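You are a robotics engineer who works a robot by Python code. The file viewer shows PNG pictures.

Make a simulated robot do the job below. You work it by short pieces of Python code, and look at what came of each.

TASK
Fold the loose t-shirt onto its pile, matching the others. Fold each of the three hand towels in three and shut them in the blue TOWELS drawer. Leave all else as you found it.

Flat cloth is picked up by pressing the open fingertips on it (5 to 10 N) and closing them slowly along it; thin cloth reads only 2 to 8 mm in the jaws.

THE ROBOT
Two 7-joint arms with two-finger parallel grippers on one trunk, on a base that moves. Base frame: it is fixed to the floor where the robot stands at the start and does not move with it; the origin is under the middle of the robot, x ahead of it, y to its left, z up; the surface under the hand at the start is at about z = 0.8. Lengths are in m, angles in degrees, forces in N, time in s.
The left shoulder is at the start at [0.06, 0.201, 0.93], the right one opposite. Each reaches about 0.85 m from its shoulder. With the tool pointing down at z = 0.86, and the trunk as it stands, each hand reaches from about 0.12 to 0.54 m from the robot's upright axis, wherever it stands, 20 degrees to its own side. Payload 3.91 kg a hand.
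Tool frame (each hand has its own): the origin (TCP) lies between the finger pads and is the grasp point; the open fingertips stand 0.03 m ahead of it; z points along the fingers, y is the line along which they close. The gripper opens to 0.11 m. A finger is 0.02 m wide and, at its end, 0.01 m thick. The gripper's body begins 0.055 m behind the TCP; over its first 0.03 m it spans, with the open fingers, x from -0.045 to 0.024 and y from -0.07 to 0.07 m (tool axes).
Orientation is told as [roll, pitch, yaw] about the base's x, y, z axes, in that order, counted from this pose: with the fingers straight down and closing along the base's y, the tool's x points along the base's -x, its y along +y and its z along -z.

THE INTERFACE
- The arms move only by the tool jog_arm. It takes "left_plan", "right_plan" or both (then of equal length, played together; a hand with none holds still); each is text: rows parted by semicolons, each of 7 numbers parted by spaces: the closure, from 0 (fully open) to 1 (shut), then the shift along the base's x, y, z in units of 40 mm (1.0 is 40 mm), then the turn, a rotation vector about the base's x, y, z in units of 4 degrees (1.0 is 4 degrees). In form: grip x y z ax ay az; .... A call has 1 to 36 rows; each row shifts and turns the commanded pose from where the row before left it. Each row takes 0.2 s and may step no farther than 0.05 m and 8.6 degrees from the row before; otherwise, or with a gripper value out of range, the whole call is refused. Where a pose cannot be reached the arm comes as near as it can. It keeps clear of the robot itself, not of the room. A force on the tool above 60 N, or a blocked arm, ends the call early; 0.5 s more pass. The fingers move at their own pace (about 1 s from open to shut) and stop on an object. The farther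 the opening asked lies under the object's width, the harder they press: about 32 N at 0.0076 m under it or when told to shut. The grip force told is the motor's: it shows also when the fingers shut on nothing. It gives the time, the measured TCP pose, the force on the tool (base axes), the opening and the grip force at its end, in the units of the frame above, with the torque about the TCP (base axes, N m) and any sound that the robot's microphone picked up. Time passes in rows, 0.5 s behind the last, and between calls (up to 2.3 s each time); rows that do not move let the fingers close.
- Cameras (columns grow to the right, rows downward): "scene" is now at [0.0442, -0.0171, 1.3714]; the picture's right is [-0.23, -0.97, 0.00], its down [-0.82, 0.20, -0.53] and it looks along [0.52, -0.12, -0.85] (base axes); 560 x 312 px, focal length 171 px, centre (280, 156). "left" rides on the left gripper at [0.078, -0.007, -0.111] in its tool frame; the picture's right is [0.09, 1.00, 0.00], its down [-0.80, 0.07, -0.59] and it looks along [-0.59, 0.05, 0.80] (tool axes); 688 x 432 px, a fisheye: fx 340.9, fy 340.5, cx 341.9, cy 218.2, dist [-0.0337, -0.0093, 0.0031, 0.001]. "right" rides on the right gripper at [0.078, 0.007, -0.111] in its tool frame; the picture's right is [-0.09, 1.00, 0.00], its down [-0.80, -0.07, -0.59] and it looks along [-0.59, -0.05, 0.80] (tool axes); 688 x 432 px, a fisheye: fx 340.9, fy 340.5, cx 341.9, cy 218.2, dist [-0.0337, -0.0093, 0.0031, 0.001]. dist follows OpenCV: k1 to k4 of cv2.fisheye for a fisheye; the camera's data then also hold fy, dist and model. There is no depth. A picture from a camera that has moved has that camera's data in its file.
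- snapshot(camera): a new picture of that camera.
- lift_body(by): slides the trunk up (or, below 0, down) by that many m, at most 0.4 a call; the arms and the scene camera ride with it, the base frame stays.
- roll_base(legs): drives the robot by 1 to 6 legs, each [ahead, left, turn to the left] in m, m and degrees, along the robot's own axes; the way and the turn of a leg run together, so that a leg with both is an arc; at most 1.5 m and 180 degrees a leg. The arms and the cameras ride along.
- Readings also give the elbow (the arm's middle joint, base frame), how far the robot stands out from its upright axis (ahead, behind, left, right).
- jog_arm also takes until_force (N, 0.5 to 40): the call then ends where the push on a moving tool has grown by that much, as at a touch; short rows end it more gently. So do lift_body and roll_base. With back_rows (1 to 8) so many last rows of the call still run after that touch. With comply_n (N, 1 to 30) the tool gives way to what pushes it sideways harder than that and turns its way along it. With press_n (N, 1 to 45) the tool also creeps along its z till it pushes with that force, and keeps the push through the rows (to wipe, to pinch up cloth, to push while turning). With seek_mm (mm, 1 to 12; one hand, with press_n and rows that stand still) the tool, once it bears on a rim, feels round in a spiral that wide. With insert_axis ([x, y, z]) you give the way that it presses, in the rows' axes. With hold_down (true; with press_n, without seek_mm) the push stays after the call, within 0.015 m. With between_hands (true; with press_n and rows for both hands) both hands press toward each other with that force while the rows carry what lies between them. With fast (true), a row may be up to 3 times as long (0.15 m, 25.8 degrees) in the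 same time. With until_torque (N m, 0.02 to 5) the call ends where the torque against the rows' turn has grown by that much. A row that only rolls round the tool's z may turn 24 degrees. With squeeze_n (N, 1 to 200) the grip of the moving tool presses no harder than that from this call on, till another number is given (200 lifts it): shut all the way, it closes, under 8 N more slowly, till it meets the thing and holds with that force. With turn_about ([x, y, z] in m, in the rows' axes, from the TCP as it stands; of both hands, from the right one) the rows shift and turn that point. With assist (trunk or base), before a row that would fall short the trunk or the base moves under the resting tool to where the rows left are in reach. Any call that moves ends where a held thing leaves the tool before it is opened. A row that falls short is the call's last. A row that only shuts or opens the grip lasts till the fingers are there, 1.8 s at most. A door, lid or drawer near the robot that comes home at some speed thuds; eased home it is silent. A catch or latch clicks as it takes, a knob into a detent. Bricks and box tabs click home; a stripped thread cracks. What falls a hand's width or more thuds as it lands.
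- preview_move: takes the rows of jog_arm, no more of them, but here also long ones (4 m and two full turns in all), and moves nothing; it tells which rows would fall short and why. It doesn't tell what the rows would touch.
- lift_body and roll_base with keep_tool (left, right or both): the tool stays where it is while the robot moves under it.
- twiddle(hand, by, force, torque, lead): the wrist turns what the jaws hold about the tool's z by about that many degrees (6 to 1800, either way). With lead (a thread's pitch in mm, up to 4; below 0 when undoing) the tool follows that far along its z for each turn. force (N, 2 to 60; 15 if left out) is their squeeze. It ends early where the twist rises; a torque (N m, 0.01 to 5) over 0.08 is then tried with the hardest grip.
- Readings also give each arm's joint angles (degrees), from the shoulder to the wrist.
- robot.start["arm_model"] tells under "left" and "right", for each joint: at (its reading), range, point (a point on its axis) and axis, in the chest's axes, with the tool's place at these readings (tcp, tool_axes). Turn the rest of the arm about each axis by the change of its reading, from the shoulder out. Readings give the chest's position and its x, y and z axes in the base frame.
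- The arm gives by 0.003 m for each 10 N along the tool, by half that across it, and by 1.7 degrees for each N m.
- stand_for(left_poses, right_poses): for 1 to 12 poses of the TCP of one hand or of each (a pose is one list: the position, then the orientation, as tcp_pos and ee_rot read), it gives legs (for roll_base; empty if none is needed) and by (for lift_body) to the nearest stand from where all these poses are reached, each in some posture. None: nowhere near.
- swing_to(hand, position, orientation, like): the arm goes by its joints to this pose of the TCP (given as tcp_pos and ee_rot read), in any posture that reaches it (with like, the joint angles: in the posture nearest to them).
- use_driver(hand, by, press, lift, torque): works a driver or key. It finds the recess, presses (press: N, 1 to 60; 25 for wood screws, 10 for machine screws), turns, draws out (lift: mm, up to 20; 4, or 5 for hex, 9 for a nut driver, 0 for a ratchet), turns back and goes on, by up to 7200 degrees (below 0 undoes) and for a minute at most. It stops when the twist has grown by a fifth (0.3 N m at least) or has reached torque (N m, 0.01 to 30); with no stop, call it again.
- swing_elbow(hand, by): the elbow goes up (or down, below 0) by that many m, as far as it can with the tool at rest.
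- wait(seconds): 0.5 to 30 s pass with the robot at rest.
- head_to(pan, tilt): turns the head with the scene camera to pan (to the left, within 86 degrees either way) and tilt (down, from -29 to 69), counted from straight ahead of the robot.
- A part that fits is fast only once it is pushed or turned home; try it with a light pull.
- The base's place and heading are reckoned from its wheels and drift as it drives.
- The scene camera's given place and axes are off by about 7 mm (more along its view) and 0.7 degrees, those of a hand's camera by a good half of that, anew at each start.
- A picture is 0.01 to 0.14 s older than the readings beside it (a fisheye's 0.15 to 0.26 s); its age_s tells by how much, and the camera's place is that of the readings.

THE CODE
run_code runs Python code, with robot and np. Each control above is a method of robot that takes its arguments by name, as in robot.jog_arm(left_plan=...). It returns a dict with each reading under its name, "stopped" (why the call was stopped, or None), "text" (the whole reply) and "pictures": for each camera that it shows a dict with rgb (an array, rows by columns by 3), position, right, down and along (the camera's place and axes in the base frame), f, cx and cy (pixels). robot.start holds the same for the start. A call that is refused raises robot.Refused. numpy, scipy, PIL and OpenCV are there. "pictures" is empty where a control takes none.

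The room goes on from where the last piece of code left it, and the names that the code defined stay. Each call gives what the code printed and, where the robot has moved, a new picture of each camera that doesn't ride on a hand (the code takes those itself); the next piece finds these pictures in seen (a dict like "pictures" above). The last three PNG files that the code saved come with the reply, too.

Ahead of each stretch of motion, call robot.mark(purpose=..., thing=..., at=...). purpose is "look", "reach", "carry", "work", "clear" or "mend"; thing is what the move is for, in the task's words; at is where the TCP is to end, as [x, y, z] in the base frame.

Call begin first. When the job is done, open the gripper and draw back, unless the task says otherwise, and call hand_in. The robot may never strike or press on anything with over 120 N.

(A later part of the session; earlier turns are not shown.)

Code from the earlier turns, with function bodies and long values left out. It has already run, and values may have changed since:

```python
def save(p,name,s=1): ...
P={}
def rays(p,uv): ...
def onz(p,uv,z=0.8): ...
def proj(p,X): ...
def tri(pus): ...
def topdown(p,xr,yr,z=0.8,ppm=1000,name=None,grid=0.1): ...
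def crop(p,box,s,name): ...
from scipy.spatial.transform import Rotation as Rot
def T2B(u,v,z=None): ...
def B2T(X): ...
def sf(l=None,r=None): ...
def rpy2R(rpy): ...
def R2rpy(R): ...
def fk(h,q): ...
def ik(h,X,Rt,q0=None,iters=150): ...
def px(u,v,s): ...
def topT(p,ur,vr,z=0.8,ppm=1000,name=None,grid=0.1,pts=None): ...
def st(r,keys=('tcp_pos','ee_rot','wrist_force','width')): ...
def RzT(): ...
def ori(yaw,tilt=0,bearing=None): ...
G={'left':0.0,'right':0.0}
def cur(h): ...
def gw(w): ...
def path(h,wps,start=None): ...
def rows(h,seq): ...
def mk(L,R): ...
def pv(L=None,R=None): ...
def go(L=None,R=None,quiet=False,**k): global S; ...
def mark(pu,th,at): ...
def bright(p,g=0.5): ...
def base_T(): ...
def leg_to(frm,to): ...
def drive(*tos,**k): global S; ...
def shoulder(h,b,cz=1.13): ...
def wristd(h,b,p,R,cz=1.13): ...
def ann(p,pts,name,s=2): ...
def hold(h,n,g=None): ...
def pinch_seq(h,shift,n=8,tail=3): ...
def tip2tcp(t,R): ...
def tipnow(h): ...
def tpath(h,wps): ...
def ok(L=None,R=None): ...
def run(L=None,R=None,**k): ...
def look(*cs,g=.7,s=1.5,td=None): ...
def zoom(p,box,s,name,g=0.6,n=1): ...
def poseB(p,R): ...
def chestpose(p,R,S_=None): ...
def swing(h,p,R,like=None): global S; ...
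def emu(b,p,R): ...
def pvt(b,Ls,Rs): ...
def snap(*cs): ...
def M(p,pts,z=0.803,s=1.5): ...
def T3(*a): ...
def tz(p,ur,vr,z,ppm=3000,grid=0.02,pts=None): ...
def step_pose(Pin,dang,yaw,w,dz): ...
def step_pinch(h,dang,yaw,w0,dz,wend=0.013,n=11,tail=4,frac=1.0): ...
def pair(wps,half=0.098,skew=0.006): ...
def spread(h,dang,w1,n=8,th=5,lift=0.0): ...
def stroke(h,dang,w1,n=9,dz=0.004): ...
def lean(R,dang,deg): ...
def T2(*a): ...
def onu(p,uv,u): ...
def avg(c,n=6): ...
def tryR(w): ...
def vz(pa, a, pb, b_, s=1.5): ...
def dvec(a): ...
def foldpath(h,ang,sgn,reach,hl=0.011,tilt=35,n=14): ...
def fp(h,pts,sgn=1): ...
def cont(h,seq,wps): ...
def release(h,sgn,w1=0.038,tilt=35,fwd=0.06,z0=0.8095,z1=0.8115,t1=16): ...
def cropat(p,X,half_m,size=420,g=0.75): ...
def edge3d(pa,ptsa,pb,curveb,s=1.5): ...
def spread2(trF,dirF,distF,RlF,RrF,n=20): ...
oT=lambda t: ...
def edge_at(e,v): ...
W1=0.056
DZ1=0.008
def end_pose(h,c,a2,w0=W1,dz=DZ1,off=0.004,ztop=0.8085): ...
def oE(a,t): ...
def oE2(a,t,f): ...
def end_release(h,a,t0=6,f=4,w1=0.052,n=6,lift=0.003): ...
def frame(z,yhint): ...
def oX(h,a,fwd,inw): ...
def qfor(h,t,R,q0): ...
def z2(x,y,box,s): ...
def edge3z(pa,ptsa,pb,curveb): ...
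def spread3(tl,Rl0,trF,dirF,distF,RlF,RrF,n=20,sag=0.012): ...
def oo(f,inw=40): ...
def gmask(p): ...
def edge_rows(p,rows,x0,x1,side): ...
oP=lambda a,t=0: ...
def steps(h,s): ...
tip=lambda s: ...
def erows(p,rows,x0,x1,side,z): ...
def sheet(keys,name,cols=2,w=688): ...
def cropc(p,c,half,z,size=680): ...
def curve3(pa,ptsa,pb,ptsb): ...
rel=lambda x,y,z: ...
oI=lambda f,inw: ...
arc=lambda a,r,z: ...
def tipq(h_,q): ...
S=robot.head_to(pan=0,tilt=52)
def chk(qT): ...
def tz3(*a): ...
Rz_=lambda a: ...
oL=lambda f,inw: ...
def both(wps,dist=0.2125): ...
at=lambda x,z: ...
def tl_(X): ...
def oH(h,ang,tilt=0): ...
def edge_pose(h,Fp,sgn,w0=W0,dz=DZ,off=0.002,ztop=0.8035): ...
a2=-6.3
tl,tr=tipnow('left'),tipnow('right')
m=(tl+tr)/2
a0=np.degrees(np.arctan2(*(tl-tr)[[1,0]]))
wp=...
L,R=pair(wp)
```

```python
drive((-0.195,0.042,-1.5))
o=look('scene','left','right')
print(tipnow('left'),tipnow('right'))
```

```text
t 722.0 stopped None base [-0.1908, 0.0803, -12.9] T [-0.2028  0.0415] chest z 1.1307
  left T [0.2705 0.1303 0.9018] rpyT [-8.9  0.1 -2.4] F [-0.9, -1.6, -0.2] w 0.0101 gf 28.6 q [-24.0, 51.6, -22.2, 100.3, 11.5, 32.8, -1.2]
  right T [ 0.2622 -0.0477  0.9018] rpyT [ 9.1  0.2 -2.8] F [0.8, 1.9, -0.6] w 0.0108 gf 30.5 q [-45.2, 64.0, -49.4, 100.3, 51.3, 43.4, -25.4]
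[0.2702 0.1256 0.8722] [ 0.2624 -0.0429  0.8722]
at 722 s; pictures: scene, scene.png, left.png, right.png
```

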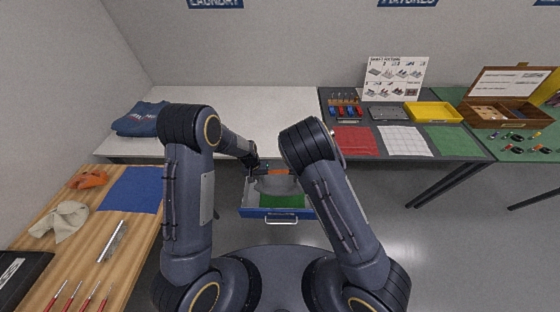

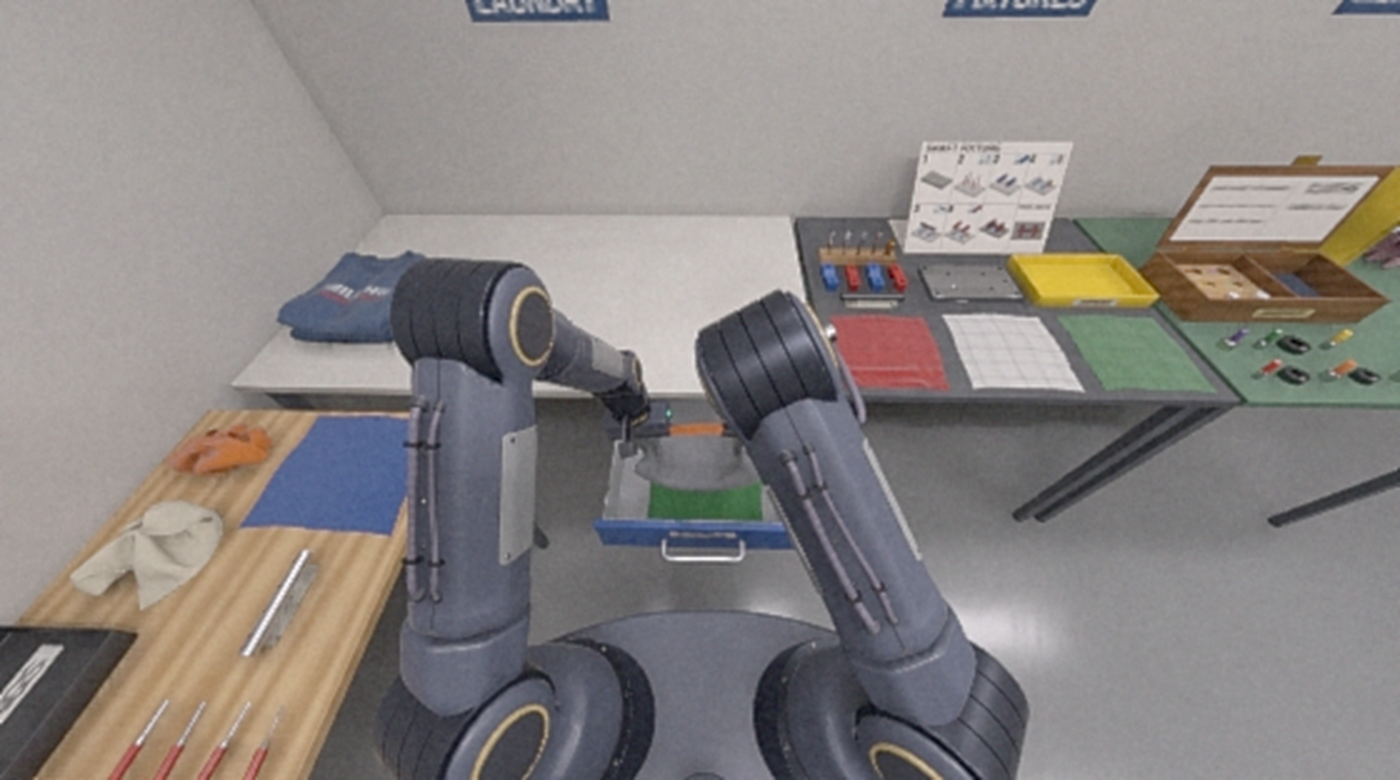

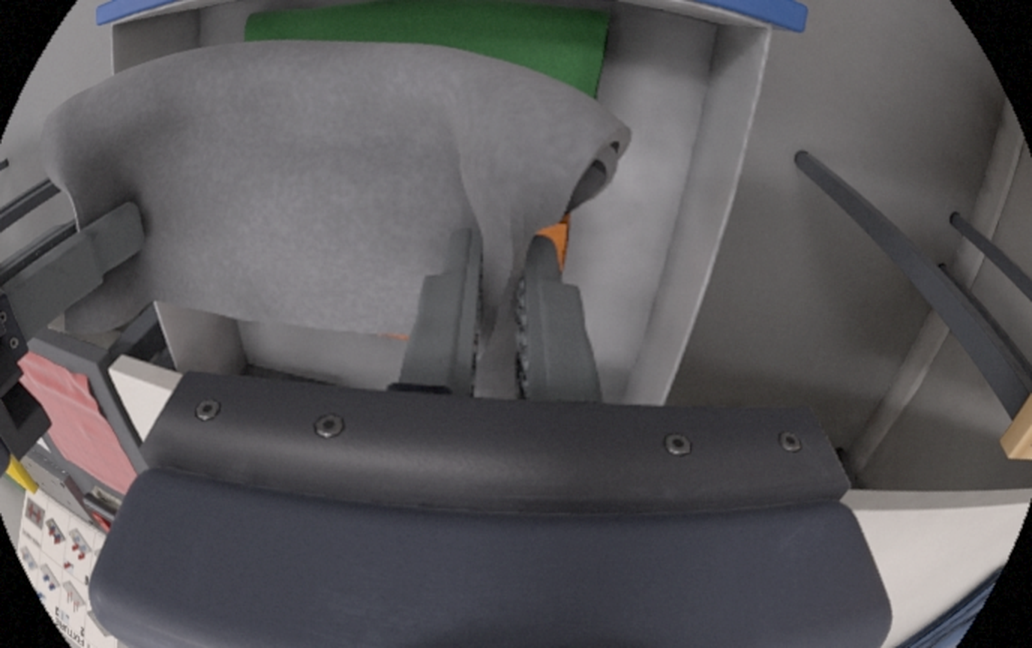

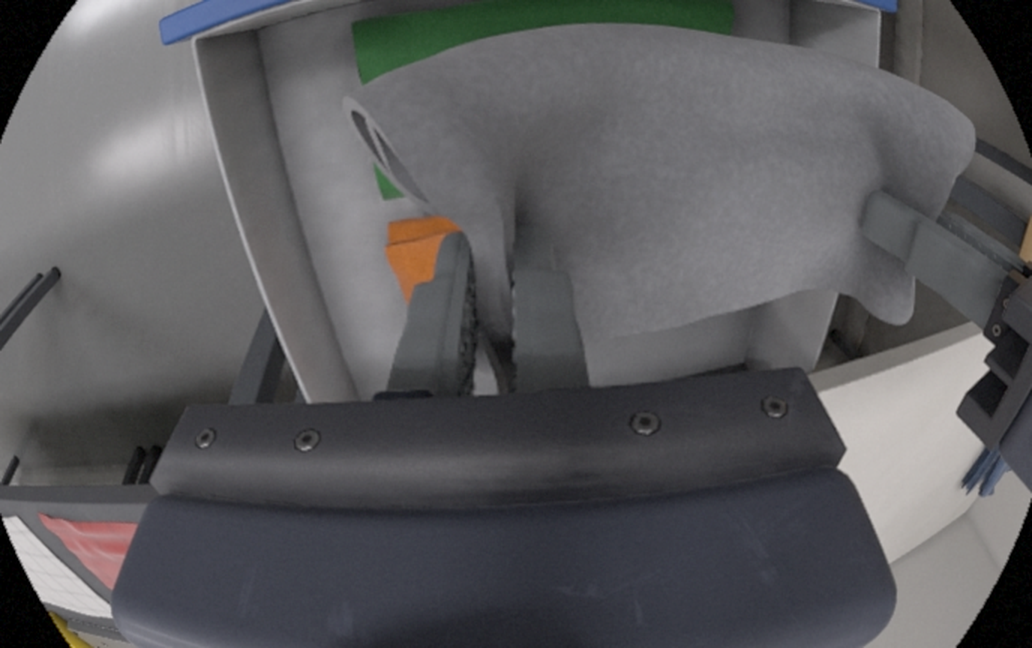

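```python
pl,pr=snap('left','right')
print('green',M(pl,[(610,14),(597,96),(247,16)],0.681),M(pr,[(353,22),(384,200),(733,6)],0.681))
print('orange',M(pl,[(569,216),(563,270)],0.681),M(pr,[(389,223)],0.681))
print('wall top corners',M(pl,[(770,27),(112,24)],0.767),M(pr,[(196,41),(880,10)],0.767))
print('floor corners',M(pl,[(716,25),(199,10)],0.671),M(pr,[(260,30)],0.671))
for nm,a_,b_ in (('floor front right',(199,10),(260,30)),('green near right',(247,16),(353,22)),('green near left',(610,14),(733,3))):
    print(nm,T3((pl,a_,1.5),(pr,b_,1.5)))
print('near mid of grey',T3((pl,(330,42),1.5),(pr,(690,28),1.5)))
```

```text
green [[ 0.1889  0.1567  0.681 ]
 [ 0.2451  0.1532  0.681 ]
 [ 0.18   -0.105   0.681 ]] [[ 0.1756 -0.0968  0.681 ]
 [ 0.3018 -0.1037  0.681 ]
 [ 0.1906  0.163   0.681 ]]
orange [[0.3326 0.1428 0.681 ]
 [0.3763 0.1426 0.681 ]] [[ 0.3196 -0.1045  0.681 ]]
wall top corners [[ 0.1805  0.231   0.767 ]
 [ 0.1596 -0.1698  0.767 ]] [[ 0.1594 -0.1644  0.767 ]
 [ 0.1772  0.2329  0.767 ]]
floor corners [[ 0.1838  0.2261  0.671 ]
 [ 0.1636 -0.1659  0.671 ]] [[ 0.1603 -0.1606  0.671 ]]
floor front right (array([ 0.1627, -0.1577,  0.6799]), array([0.0017, 0.0017]))
green near right (array([ 0.1783, -0.095 ,  0.6941]), array([0.0023, 0.0023]))
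green near left (array([0.1886, 0.1565, 0.6915]), array([0.0005, 0.0005]))
near mid of grey (array([0.2007, 0.0482, 0.8275]), array([0.0021, 0.0021]))
at 722 s; pictures: none, as the robot has not moved
```

```python
ad=-2.7
wp=[(8,(0.254,0.027,0.760),90+ad,*oE2(ad,7,2),0.0835),(11,(0.252,0.027,0.730),90+ad,*oE2(ad,6,2),0.0835),(16,(0.261,0.027,0.703),90+ad,*oE2(ad,6,2),0.084),(18,(0.262,0.027,0.697),90+ad,*oE2(ad,6,2),0.0845)]
L,R=pair(wp); print(steps('left',L),steps('right',R)); ok(L,R)
mark('carry','grey hand towel',(0.262,0.027,0.727))
go(L,R)
o=look('scene','left','right')
print(tipnow('left'),tipnow('right'))
```

```text
(np.float64(0.017), np.float64(0.4)) (np.float64(0.0169), np.float64(0.4))
t 725.9 stopped None base [-0.1907, 0.0803, -12.9] T [-0.2027  0.0416] chest z 1.1301
  left T [0.2651 0.1137 0.7269] rpyT [-6.3 -1.8 -2.8] F [-0.7, -1.3, 0.4] w 0.0101 gf 28.4 q [-16.3, 77.4, -17.2, 91.3, 13.0, 13.4, -2.1]
  right T [ 0.2566 -0.0607  0.7268] rpyT [ 6.4 -1.9 -2.8] F [0.7, 1.2, 0.3] w 0.0108 gf 29.8 q [-27.7, 82.5, -32.9, 92.7, 64.0, 21.4, -40.2]
  >> ["left joints allow a turn about the tool's z of: [230.0, -110.0]", "right joints allow a turn about the tool's z of: [220.0, -240.0]"]
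[0.2659 0.1104 0.6971] [ 0.2577 -0.0574  0.697 ]
at 726 s; pictures: scene, scene.png, left.png, right.png
```

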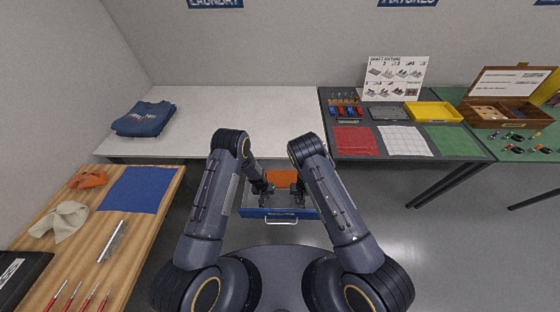

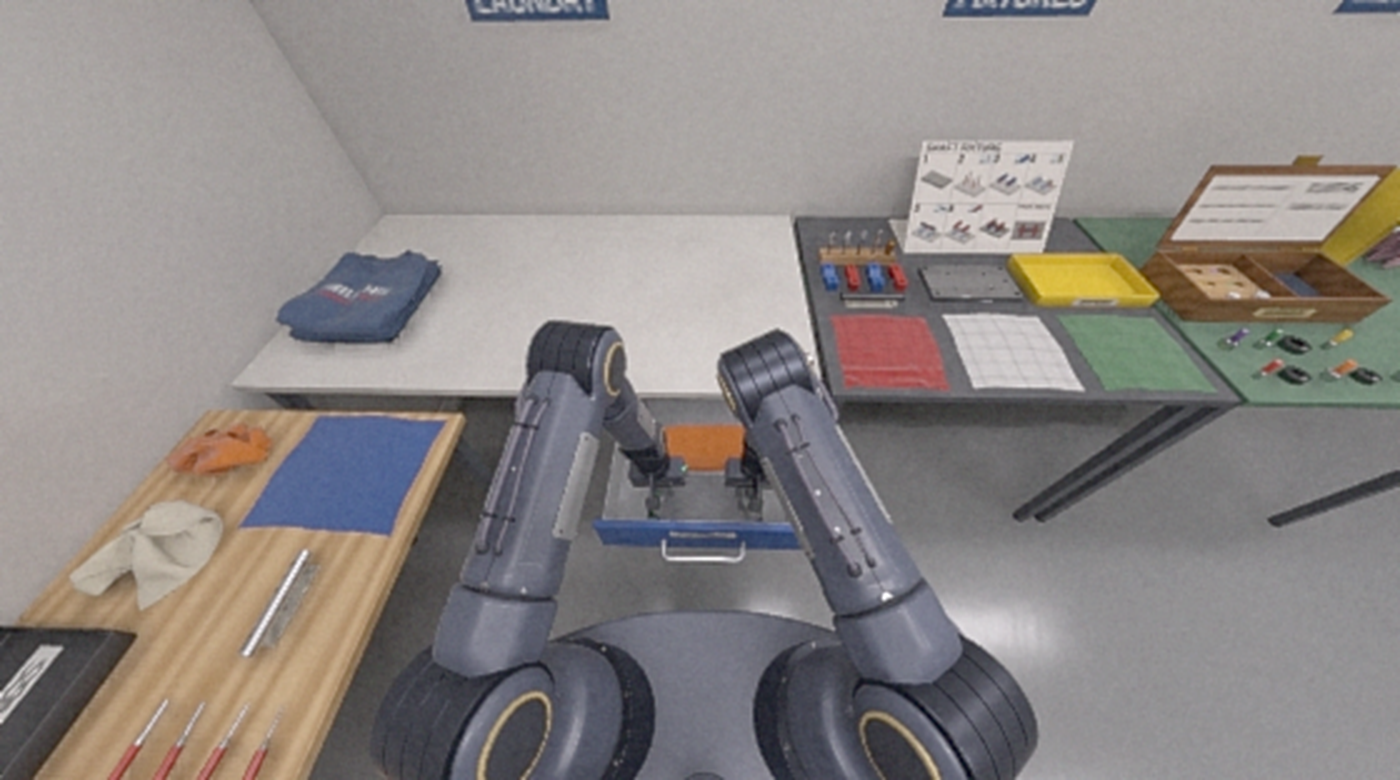

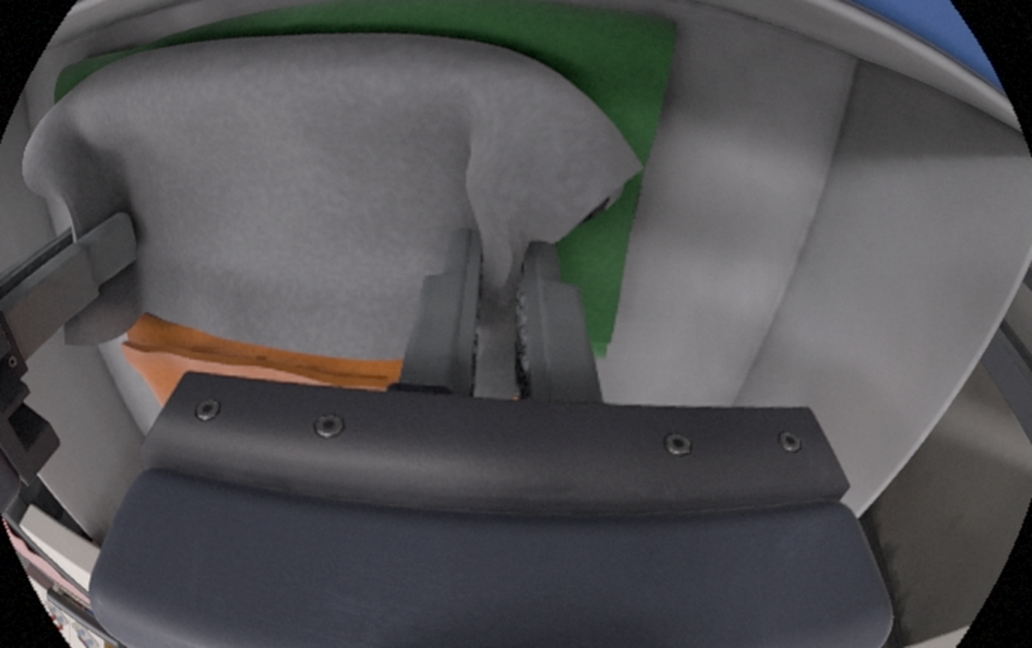

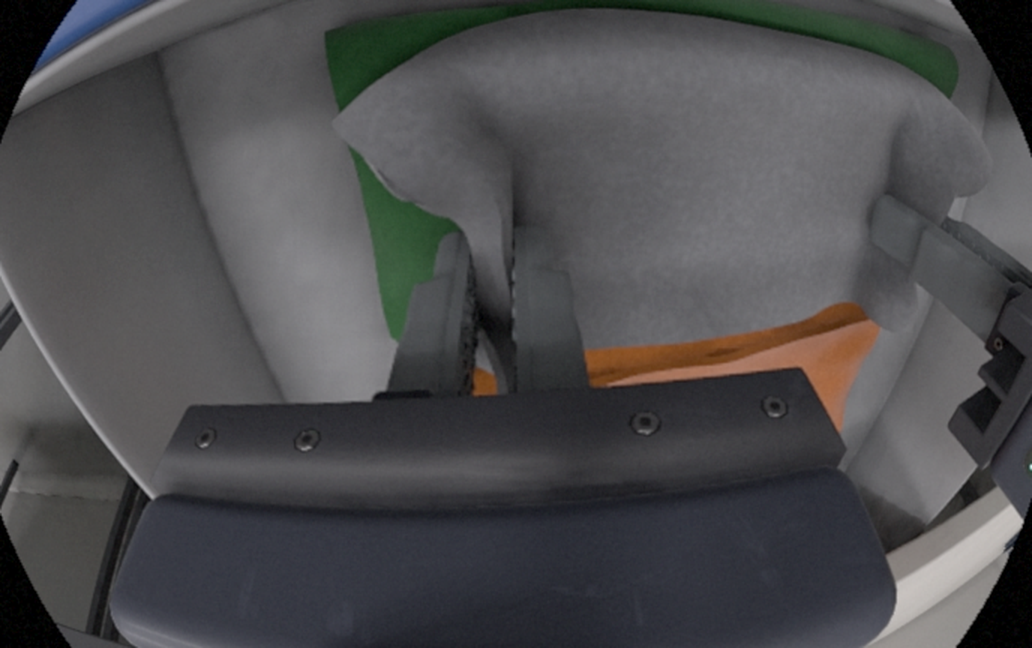

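```python
L=end_release('left',ad,f=2); R=end_release('right',ad,f=2)
L=cont('left',L,[(3,tip(L)+[0.0,0.003,0.03],None,None),(12,tip(L)+[0.02,0.06,0.20],ori(ad),None)])
R=cont('right',R,[(3,tip(R)+[0.0,-0.003,0.03],None,None),(12,tip(R)+[-0.02,-0.0,0.15],ori(ad+10),None)])
print(steps('left',L),steps('right',R)); ok(L,R)
mark('clear','grey hand towel',(0.26,0.027,0.90))
go(L,R)
o=look('scene','left','right')
```

```text
(np.float64(0.027), np.float64(1.8)) (np.float64(0.016), np.float64(1.9))
t 731.1 stopped None base [-0.1906, 0.0803, -12.9] T [-0.2026  0.0416] chest z 1.1306
  left T [0.2873 0.1917 0.9298] rpyT [ 0.1  0.  -2.7] F [-0.3, 0.8, -0.3] w 0.052 gf 0.0 q [-28.2, 49.7, -32.6, 98.2, 6.6, 39.0, -1.1]
  right T [ 0.237  -0.0775  0.8801] rpyT [-0.3 -0.1  7.6] F [0.2, 0.0, -0.1] w 0.052 gf 0.0 q [-48.6, 67.6, -51.8, 105.3, 48.9, 37.6, -33.8]
  >> ["left joints allow a turn about the tool's z of: [220.0, -80.0]", "right joints allow a turn about the tool's z of: [220.0, -230.0]"]
at 731 s; pictures: scene, scene.png, left.png, right.png
```

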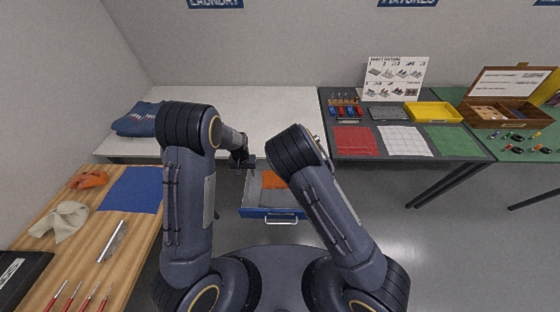

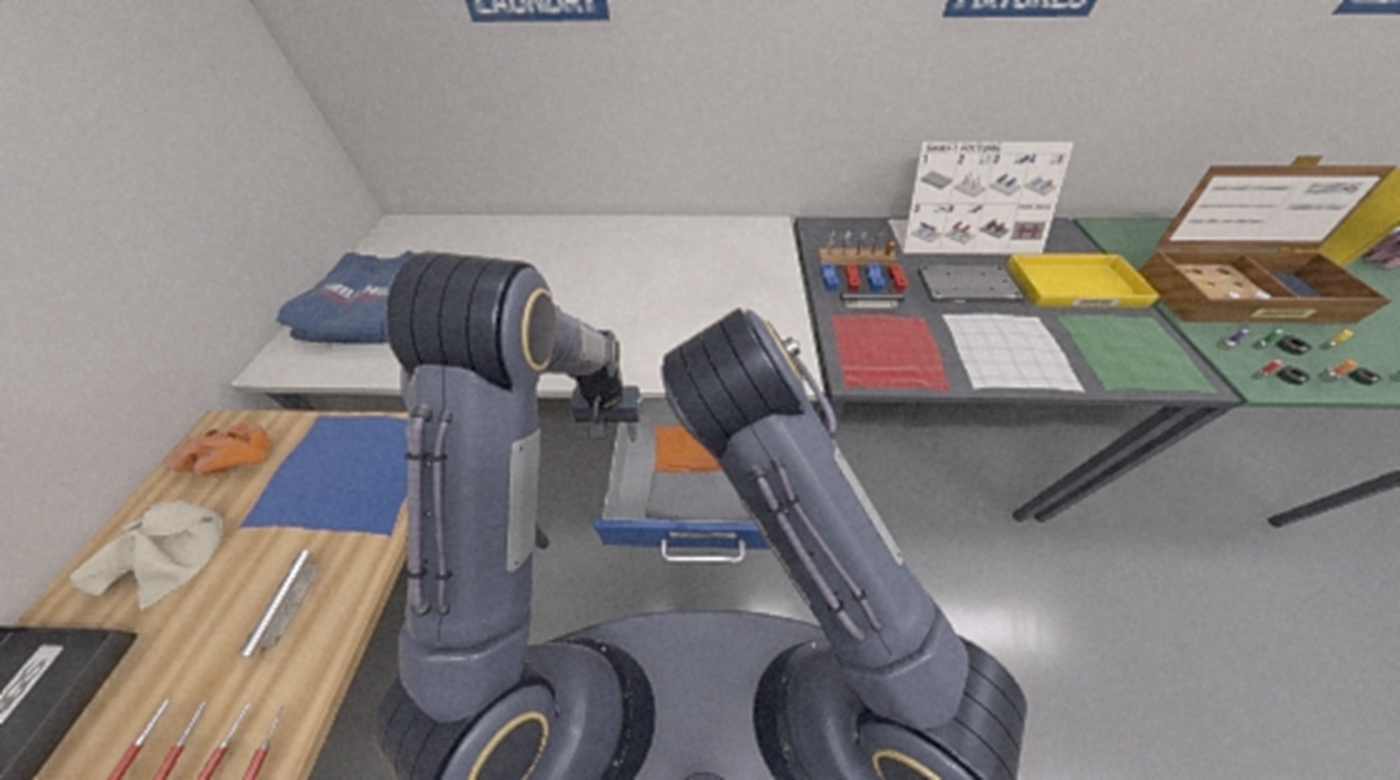

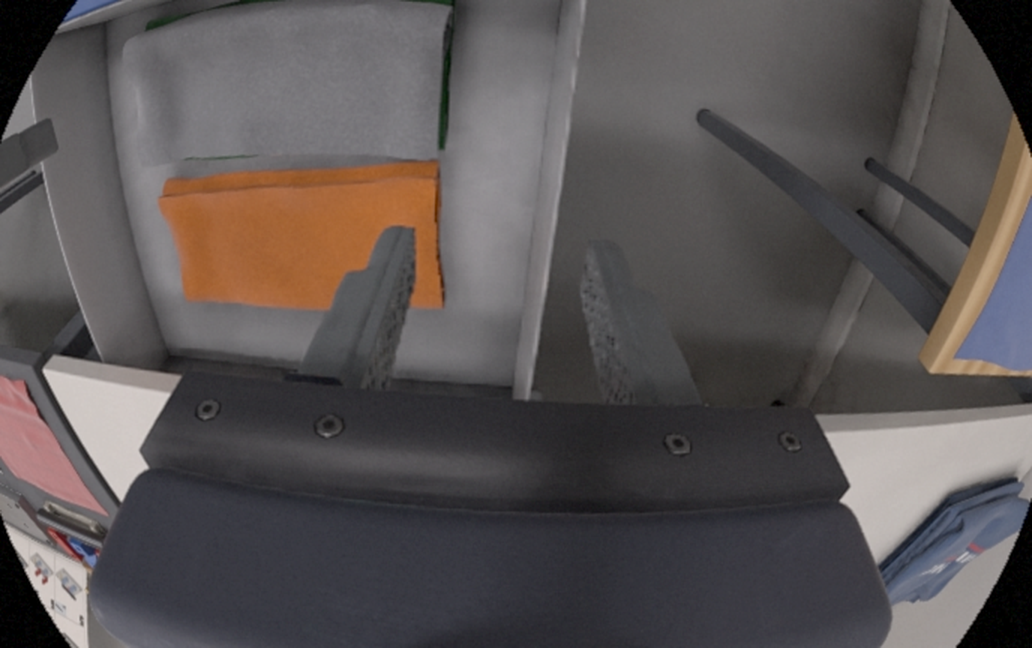

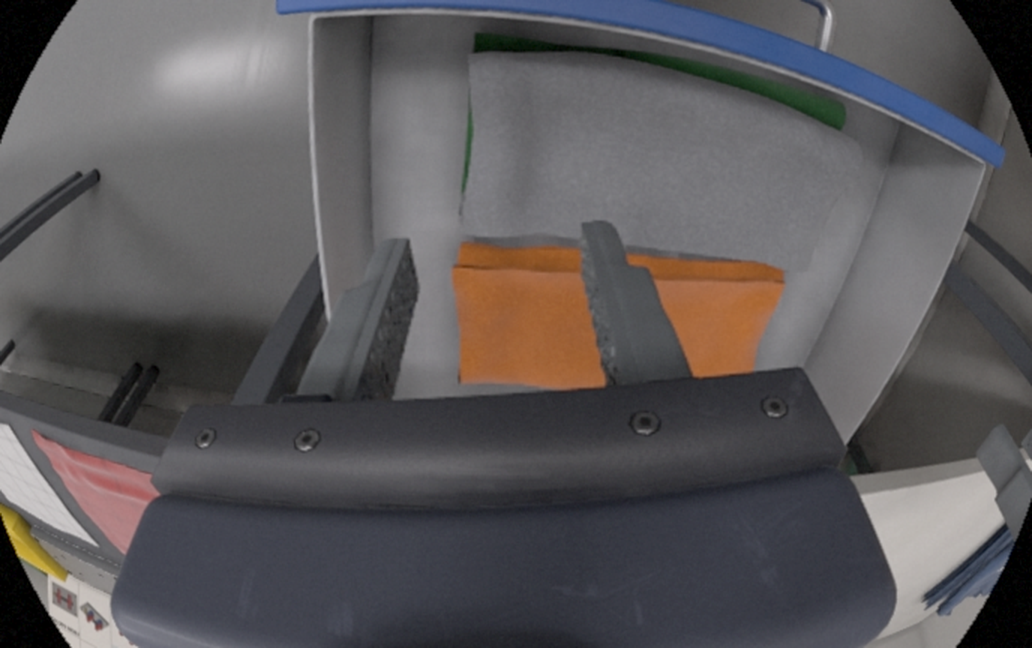

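```python
look('scene','left','right')
print(cur('left'),cur('right'),base_T())
```

```text
(array([0.2873, 0.1917, 0.9298]), array([[-0.9989,  0.0462,  0.0001],
       [ 0.0462,  0.9989,  0.0017],
       [ 0.    ,  0.0017, -1.    ]])) (array([ 0.237 , -0.0775,  0.8801]), array([[-0.9913, -0.1314,  0.0024],
       [-0.1314,  0.9913, -0.005 ],
       [-0.0017, -0.0052, -1.    ]])) [-0.2026  0.0416 -1.65  ]
at 731 s; pictures: scene.png, left.png, right.png
```

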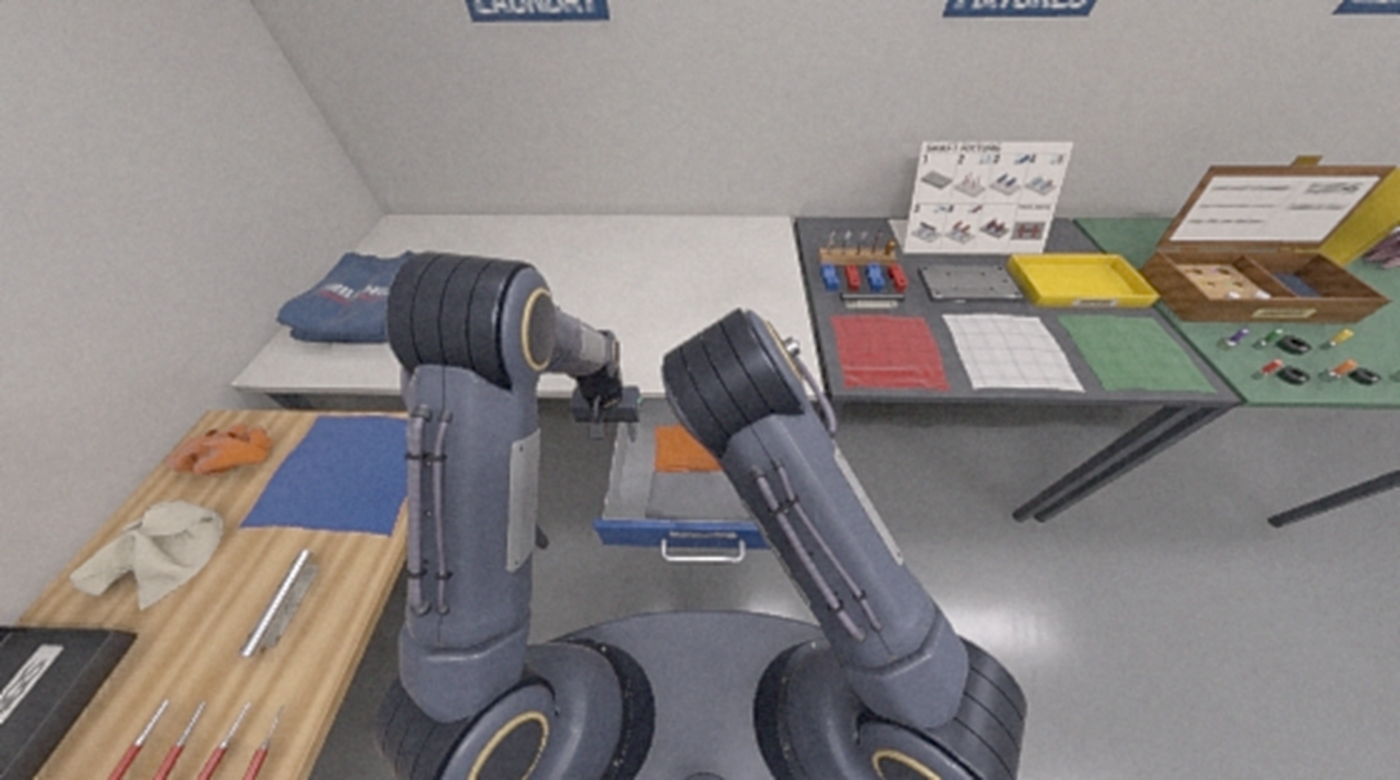

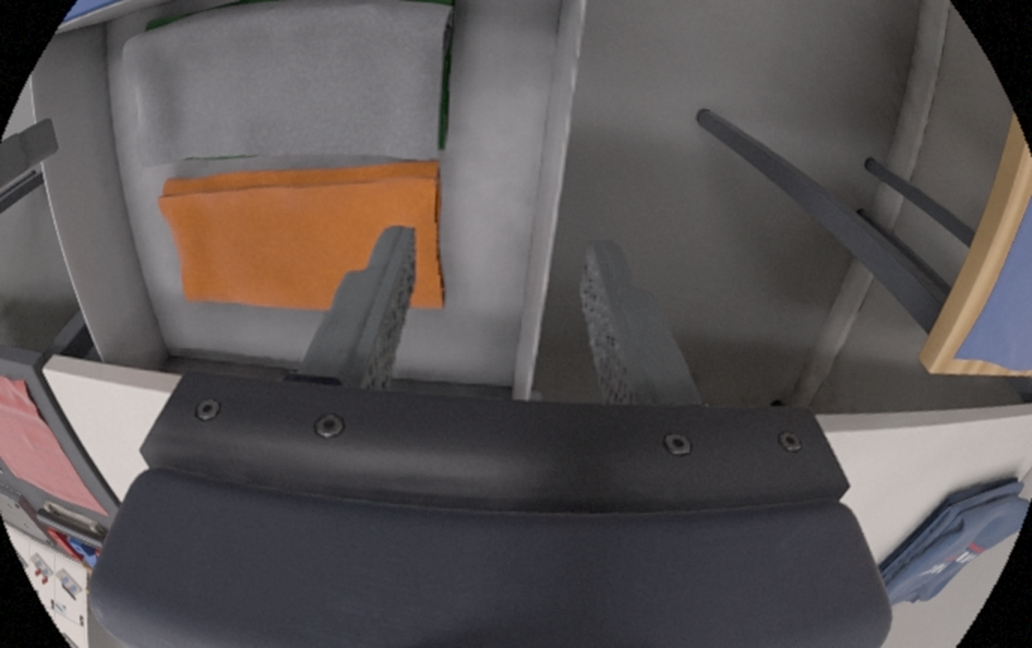

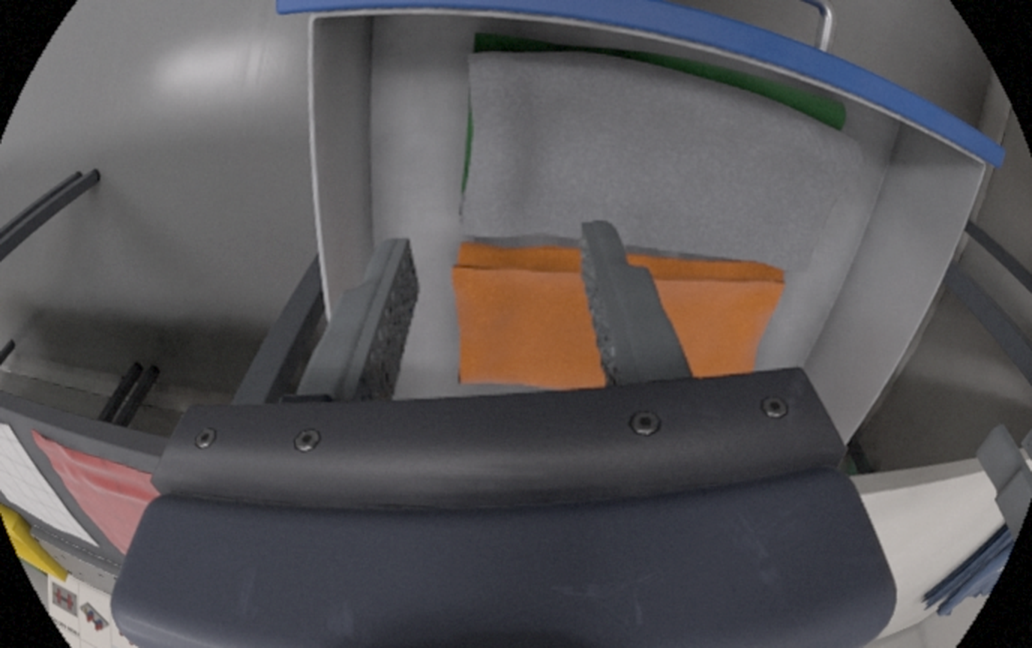

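```python
sc=P['scene_']; rr=P['right_']; ll=P['left_']
print('bar',M(sc,[(668,558),(742,558)],0.704,2.5))
print('face top front',M(sc,[(597,525),(755,525)],0.77,2.5))
print('right cam face top outer', M(rr,[(278,0),(1003,150)],0.77),'inner',M(rr,[(278,14),(1000,166)],0.77))
print('handle post', T3((sc,(666,540),2.5),(rr,(823,50),1.5)), T3((sc,(667,557),2.5),(rr,(828,8),1.5)))
print('table edge',M(sc,[(240,386),(650,394)],0.80,2.5), M(ll,[(50,357),(170,375),(830,418),(1020,405)],0.80))
zoom(avg('scene'),(220,160,340,240),10,'z.png',g=.7)
print(S['text'])
```

```text
bar [[ 0.1111  0.099   0.704 ]
 [ 0.1074 -0.0483  0.704 ]]
face top front [[ 0.1568  0.2329  0.77  ]
 [ 0.1491 -0.072   0.77  ]]
right cam face top outer [[ 0.1486 -0.1811  0.77  ]
 [ 0.1643  0.2435  0.77  ]] inner [[ 0.1555 -0.1813  0.77  ]
 [ 0.176   0.2451  0.77  ]]
handle post (array([0.1484, 0.1055, 0.7107]), array([0.0041, 0.0041])) (array([0.1177, 0.1047, 0.708 ]), array([0.0068, 0.0068]))
table edge [[0.4977 1.0988 0.8   ]
 [0.4501 0.1418 0.8   ]] [[ 0.4386 -0.2339  0.8   ]
 [ 0.4433 -0.0642  0.8   ]
 [ 0.4699  0.4668  0.8   ]
 [ 0.4834  0.8449  0.8   ]]
clock: 731.1
left_tcp_pos: [0.3192, 0.132, 0.9298]
left_ee_rot: [0.1, 0.0, -13.9]
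left_wrist_force: [-0.3, 0.8, -0.3]
left_torque: [-0.1, -0.02, -0.04]
left_width: 0.052
left_grip_force: 0.0
left_joint angles: [-28.2, 49.7, -32.6, 98.2, 6.6, 39.0, -1.1]
left_elbow: [0.124, 0.175, 1.378]
right_tcp_pos: [0.2173, -0.1222, 0.8801]
right_ee_rot: [-0.3, -0.1, -3.7]
right_wrist_force: [0.2, 0.0, -0.1]
right_torque: [0.0, 0.03, 0.01]
right_width: 0.052
right_grip_force: 0.0
right_joint angles: [-48.6, 67.6, -51.8, 105.3, 48.9, 37.6, -33.8]
right_elbow: [0.063, -0.003, 1.332]
left joints allow a turn about the tool's z of: [220.0, -80.0]
right joints allow a turn about the tool's z of: [220.0, -230.0]
trunk travel left (down, up): [-0.575, 0.015]
robot x, y, heading: [-0.1906, 0.0803, -12.9]
stands out: [0.53, 0.29, 0.3, 0.3]
chest position: [-0.189, 0.0803, 1.1306]
chest axes: [[0.9752, -0.2214, -0.0022], [0.2214, 0.9752, -0.0004], [0.0022, -0.0001, 1.0]]
head pan, tilt: [0.1, 52.0]
at 731 s; pictures: z.png
```

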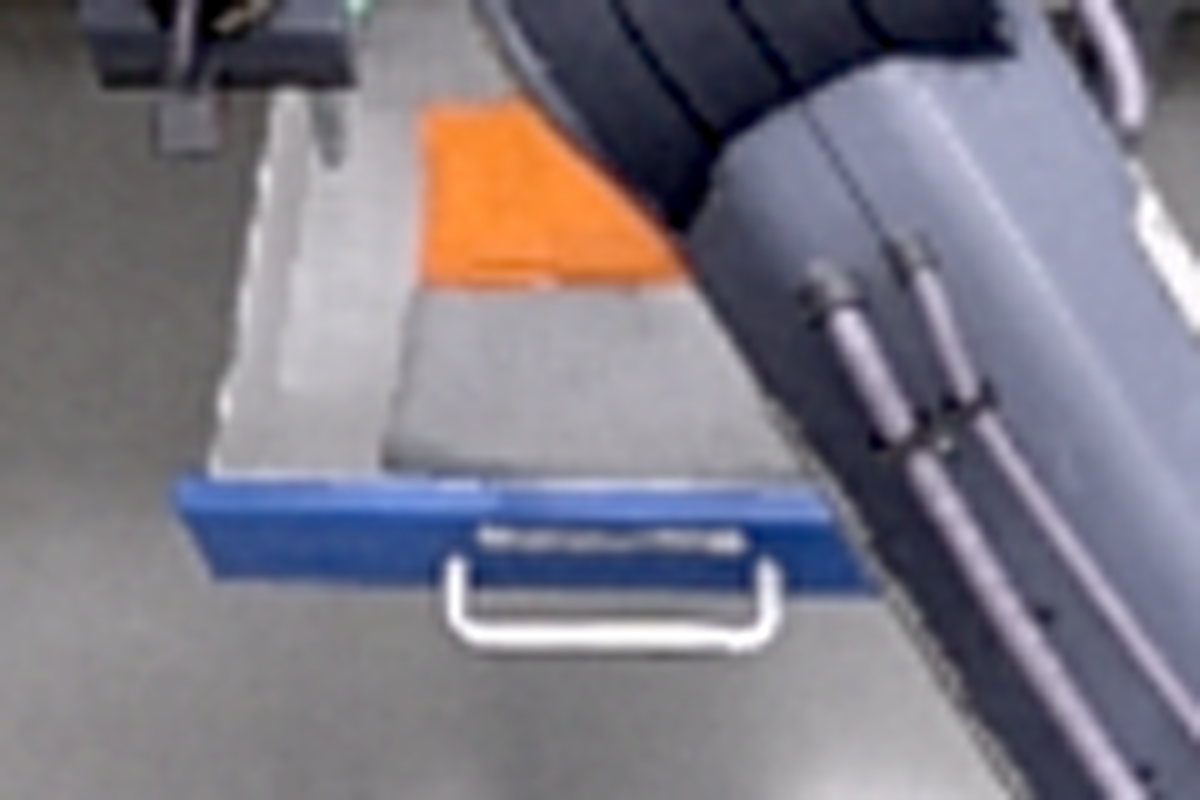

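```python
d=dvec(-2.3); H0=np.array([0.112,0.028,0.705])
def plan(yaw,t0=0,t1=42,g=None,zt=0.692,h='right',off=0.03):
    g=G[h] if g is None else g
    a=H0-d*off; 
    R_0=ori(yaw,t0,-2.3); R_1=ori(yaw,t1,-2.3)
    p,Rc=cur(h)
    n1=max(6,int(np.ceil(np.degrees(Rot.from_matrix(R_0@Rc.T).magnitude())/7.5)))
    s=tpath(h,[(n1,[a[0]+0.012,a[1]-0.005,0.80],R_0,g),(n1+2,[a[0],a[1],0.745],R_0,g),(n1+5,[a[0],a[1],zt],R_0,g)])
    e=H0+d*0.305
    s2=cont(h,s,[(14,[e[0],e[1],zt],R_1,g)])
    return s,s2
for yaw in (-2.3,30,60,87.7):
    s,s2=plan(yaw)
    print(yaw,len(s2),steps('right',s2)); pv(None,s2)
```

```text
-2.3 25 (np.float64(0.044), np.float64(3.0))
PREVIEW right hand would fall short: row 8, 9, 10 (row 8: the arm would meet the robot's body; short by 0.017 m and 0.0 degrees; another posture of the arm reaches the last pose; with assist the robot looks for a place from which the rows are in reach)
30 25 (np.float64(0.044), np.float64(3.7))
PREVIEW every row is in reach
60 26 (np.float64(0.0378), np.float64(7.5))
PREVIEW every row is in reach
87.7 30 (np.float64(0.0309), np.float64(7.3))
PREVIEW every row is in reach
at 731 s; pictures: scene
```

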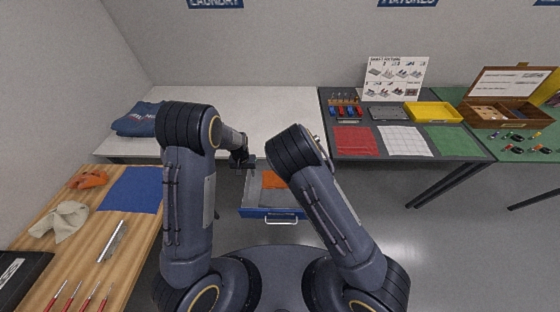

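```python
def clear(s):
    out=[]
    for p,R,g in s:
        c=np.array([p+R@np.array([x,y,-0.055]) for x in(-0.045,0.024) for y in(-0.07,0.07)])
        t=p+0.03*R[:,2]; k=np.argmax(c[:,0])
        out.append(np.r_[t,c[k,0],c[k,2],c[:,2].min()])
    return np.round(out,3)
for yaw,t0 in ((30,0),(35,4),(45,6),(60,8),(87.7,8)):
    s,s2=plan(yaw,t0,g=gw(0.004),zt=0.693)
    print(yaw,t0,len(s2),steps('right',s2)); pv(None,s2)
    q=np.array(S['right_joint angles']); Q=[]
    for p,R,g in s2:
        q,e=qfor('right',p+0.03*R[:,2],R,q); Q.append(q)
    Q=np.array(Q); print(Q[[len(s)-6,len(s)-1,len(s)+3,len(s)+7,-1]], np.abs(np.diff(Q,axis=0)).max(0))
s,s2=plan(45,6,g=gw(0.004),zt=0.693); print(clear(s2))
```

```text
30 0 25 (np.float64(0.044), np.float64(3.7))
PREVIEW every row is in reach
[[-58.6  68.8 -28.2 121.2  58.4  14.  -46.5]
 [-37.7  83.6  -9.3 112.6  58.6  -8.1 -53.5]
 [-35.1  83.4 -12.3 105.4  55.2 -13.5 -54.5]
 [-31.4  85.6 -14.2  95.6  50.7 -19.3 -54.7]
 [-25.6  93.9 -17.6  74.1  45.1 -25.1 -54.8]] [6.5 3.8 6.1 4.4 2.7 6.9 3.6]
35 4 25 (np.float64(0.0443), np.float64(4.6))
PREVIEW right hand would fall short: row 8 (row 8: the arm would meet the robot's body; short by 0.025 m and 0.0 degrees; another posture of the arm reaches the last pose; with assist the robot looks for a place from which the rows are in reach)
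[[-56.4  67.3 -23.3 123.6  58.5   5.1 -51.3]
 [-36.   83.9  -6.  114.7  51.8 -16.3 -52. ]
 [-34.6  83.8 -10.8 106.8  49.7 -18.6 -54. ]
 [-32.1  86.2 -14.5  96.4  47.  -21.4 -55.2]
 [-27.   94.3 -19.6  74.1  44.6 -24.  -57.1]] [6.6 4.6 7.1 4.8 2.2 7.5 4.1]
45 6 25 (np.float64(0.0445), np.float64(6.3))
PREVIEW every row is in reach
[[-55.   66.6 -20.5 124.7  54.1   0.4 -56.8]
 [-37.5  84.6  -6.4 115.6  46.8 -18.5 -55.5]
 [-36.4  84.5 -12.  107.4  45.3 -19.5 -57.7]
 [-34.2  87.  -16.5  96.7  43.6 -21.1 -59.4]
 [-29.4  95.3 -23.1  74.1  43.4 -22.1 -61.9]] [5.4 5.  6.3 5.  2.3 7.1 4.2]
60 8 27 (np.float64(0.0335), np.float64(6.6))
PREVIEW every row is in reach
[[-54.7  66.6 -19.  125.8  46.4  -3.3 -63.5]
 [-40.7  85.5  -8.  116.4  40.6 -19.6 -61.5]
 [-39.6  85.6 -14.3 108.   39.4 -19.7 -64. ]
 [-37.4  88.2 -19.6  97.   38.6 -20.2 -65.8]
 [-32.7  96.8 -27.9  74.1  40.5 -19.4 -68.5]] [4.3 5.4 4.9 4.6 2.5 5.7 3.9]
87.7 8 30 (np.float64(0.0309), np.float64(7.3))
PREVIEW every row is in reach
[[-55.6  66.9 -19.8 125.8  33.   -2.7 -77.4]
 [-45.3  86.3 -11.6 116.4  30.8 -16.7 -76.1]
 [-44.1  86.9 -18.4 108.   29.9 -16.8 -78.2]
 [-41.9  90.1 -24.4  97.   29.7 -17.1 -79.7]
 [-37.2  99.5 -34.6  74.1  33.4 -16.  -81.4]] [3.2 5.6 3.3 4.6 3.  4.6 4.6]
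[[ 0.202 -0.051  0.848  0.261  0.935  0.932]
 [ 0.171 -0.028  0.843  0.234  0.931  0.926]
 [ 0.144 -0.009  0.836  0.211  0.925  0.917]
 [ 0.122  0.007  0.825  0.192  0.916  0.906]
 [ 0.106  0.018  0.813  0.177  0.905  0.892]
 [ 0.094  0.024  0.8    0.166  0.893  0.877]
 [ 0.086  0.028  0.774  0.158  0.867  0.852]
 [ 0.082  0.029  0.745  0.154  0.838  0.822]
 [ 0.082  0.029  0.724  0.154  0.818  0.802]
 [ 0.082  0.029  0.707  0.154  0.8    0.784]
 [ 0.082  0.029  0.693  0.154  0.786  0.77 ]
 [ 0.106  0.028  0.693  0.174  0.789  0.767]
 [ 0.13   0.027  0.693  0.193  0.792  0.763]
 [ 0.154  0.026  0.693  0.213  0.795  0.76 ]
 [ 0.178  0.025  0.693  0.232  0.798  0.756]
 [ 0.202  0.024  0.693  0.251  0.8    0.752]
 [ 0.225  0.023  0.693  0.27   0.802  0.747]
 [ 0.249  0.022  0.693  0.289  0.804  0.743]
 [ 0.273  0.022  0.693  0.308  0.806  0.739]
 [ 0.297  0.021  0.693  0.327  0.807  0.734]
 [ 0.321  0.02   0.693  0.346  0.808  0.73 ]
 [ 0.345  0.019  0.693  0.364  0.809  0.725]
 [ 0.369  0.018  0.693  0.383  0.81   0.72 ]
 [ 0.393  0.017  0.693  0.402  0.811  0.716]
 [ 0.417  0.016  0.693  0.42   0.811  0.711]]
at 731 s; pictures: scene
```

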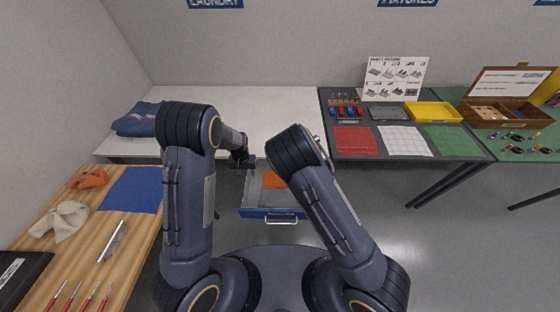

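```python
s,s2=plan(60,8,g=gw(0.004),zt=0.693)
print(clear(s)[-4:])
mark('reach','blue TOWELS drawer',s[-1][0])
run(None,s)
print(tipnow('right'))
look('right','left','scene')
```

```text
[[0.082 0.029 0.745 0.153 0.841 0.819]
 [0.082 0.029 0.724 0.153 0.82  0.798]
 [0.082 0.029 0.707 0.153 0.802 0.781]
 [0.082 0.029 0.693 0.153 0.789 0.767]]
t 734.2 stopped None base [-0.1907, 0.0803, -12.9] T [-0.2027  0.0416] chest z 1.131
  left T [0.2873 0.1916 0.9293] rpyT [ 0.1  0.  -2.7] F [0.0, 0.8, 0.0] w 0.052 gf 0.0 q [-28.1, 49.8, -32.6, 98.2, 6.7, 38.9, -1.1]
  right T [0.0776 0.029  0.7231] rpyT [-7.1 -3.7 60.2] F [0.0, 0.0, 0.2] w 0.0043 gf 0.1 q [-41.5, 85.5, -8.4, 116.7, 39.1, -19.5, -59.4]
  >> ["right joints allow a turn about the tool's z of: [310.0, -130.0]"]
[0.0818 0.0288 0.6934]
at 734 s; pictures: scene, right.png, left.png, scene.png
```

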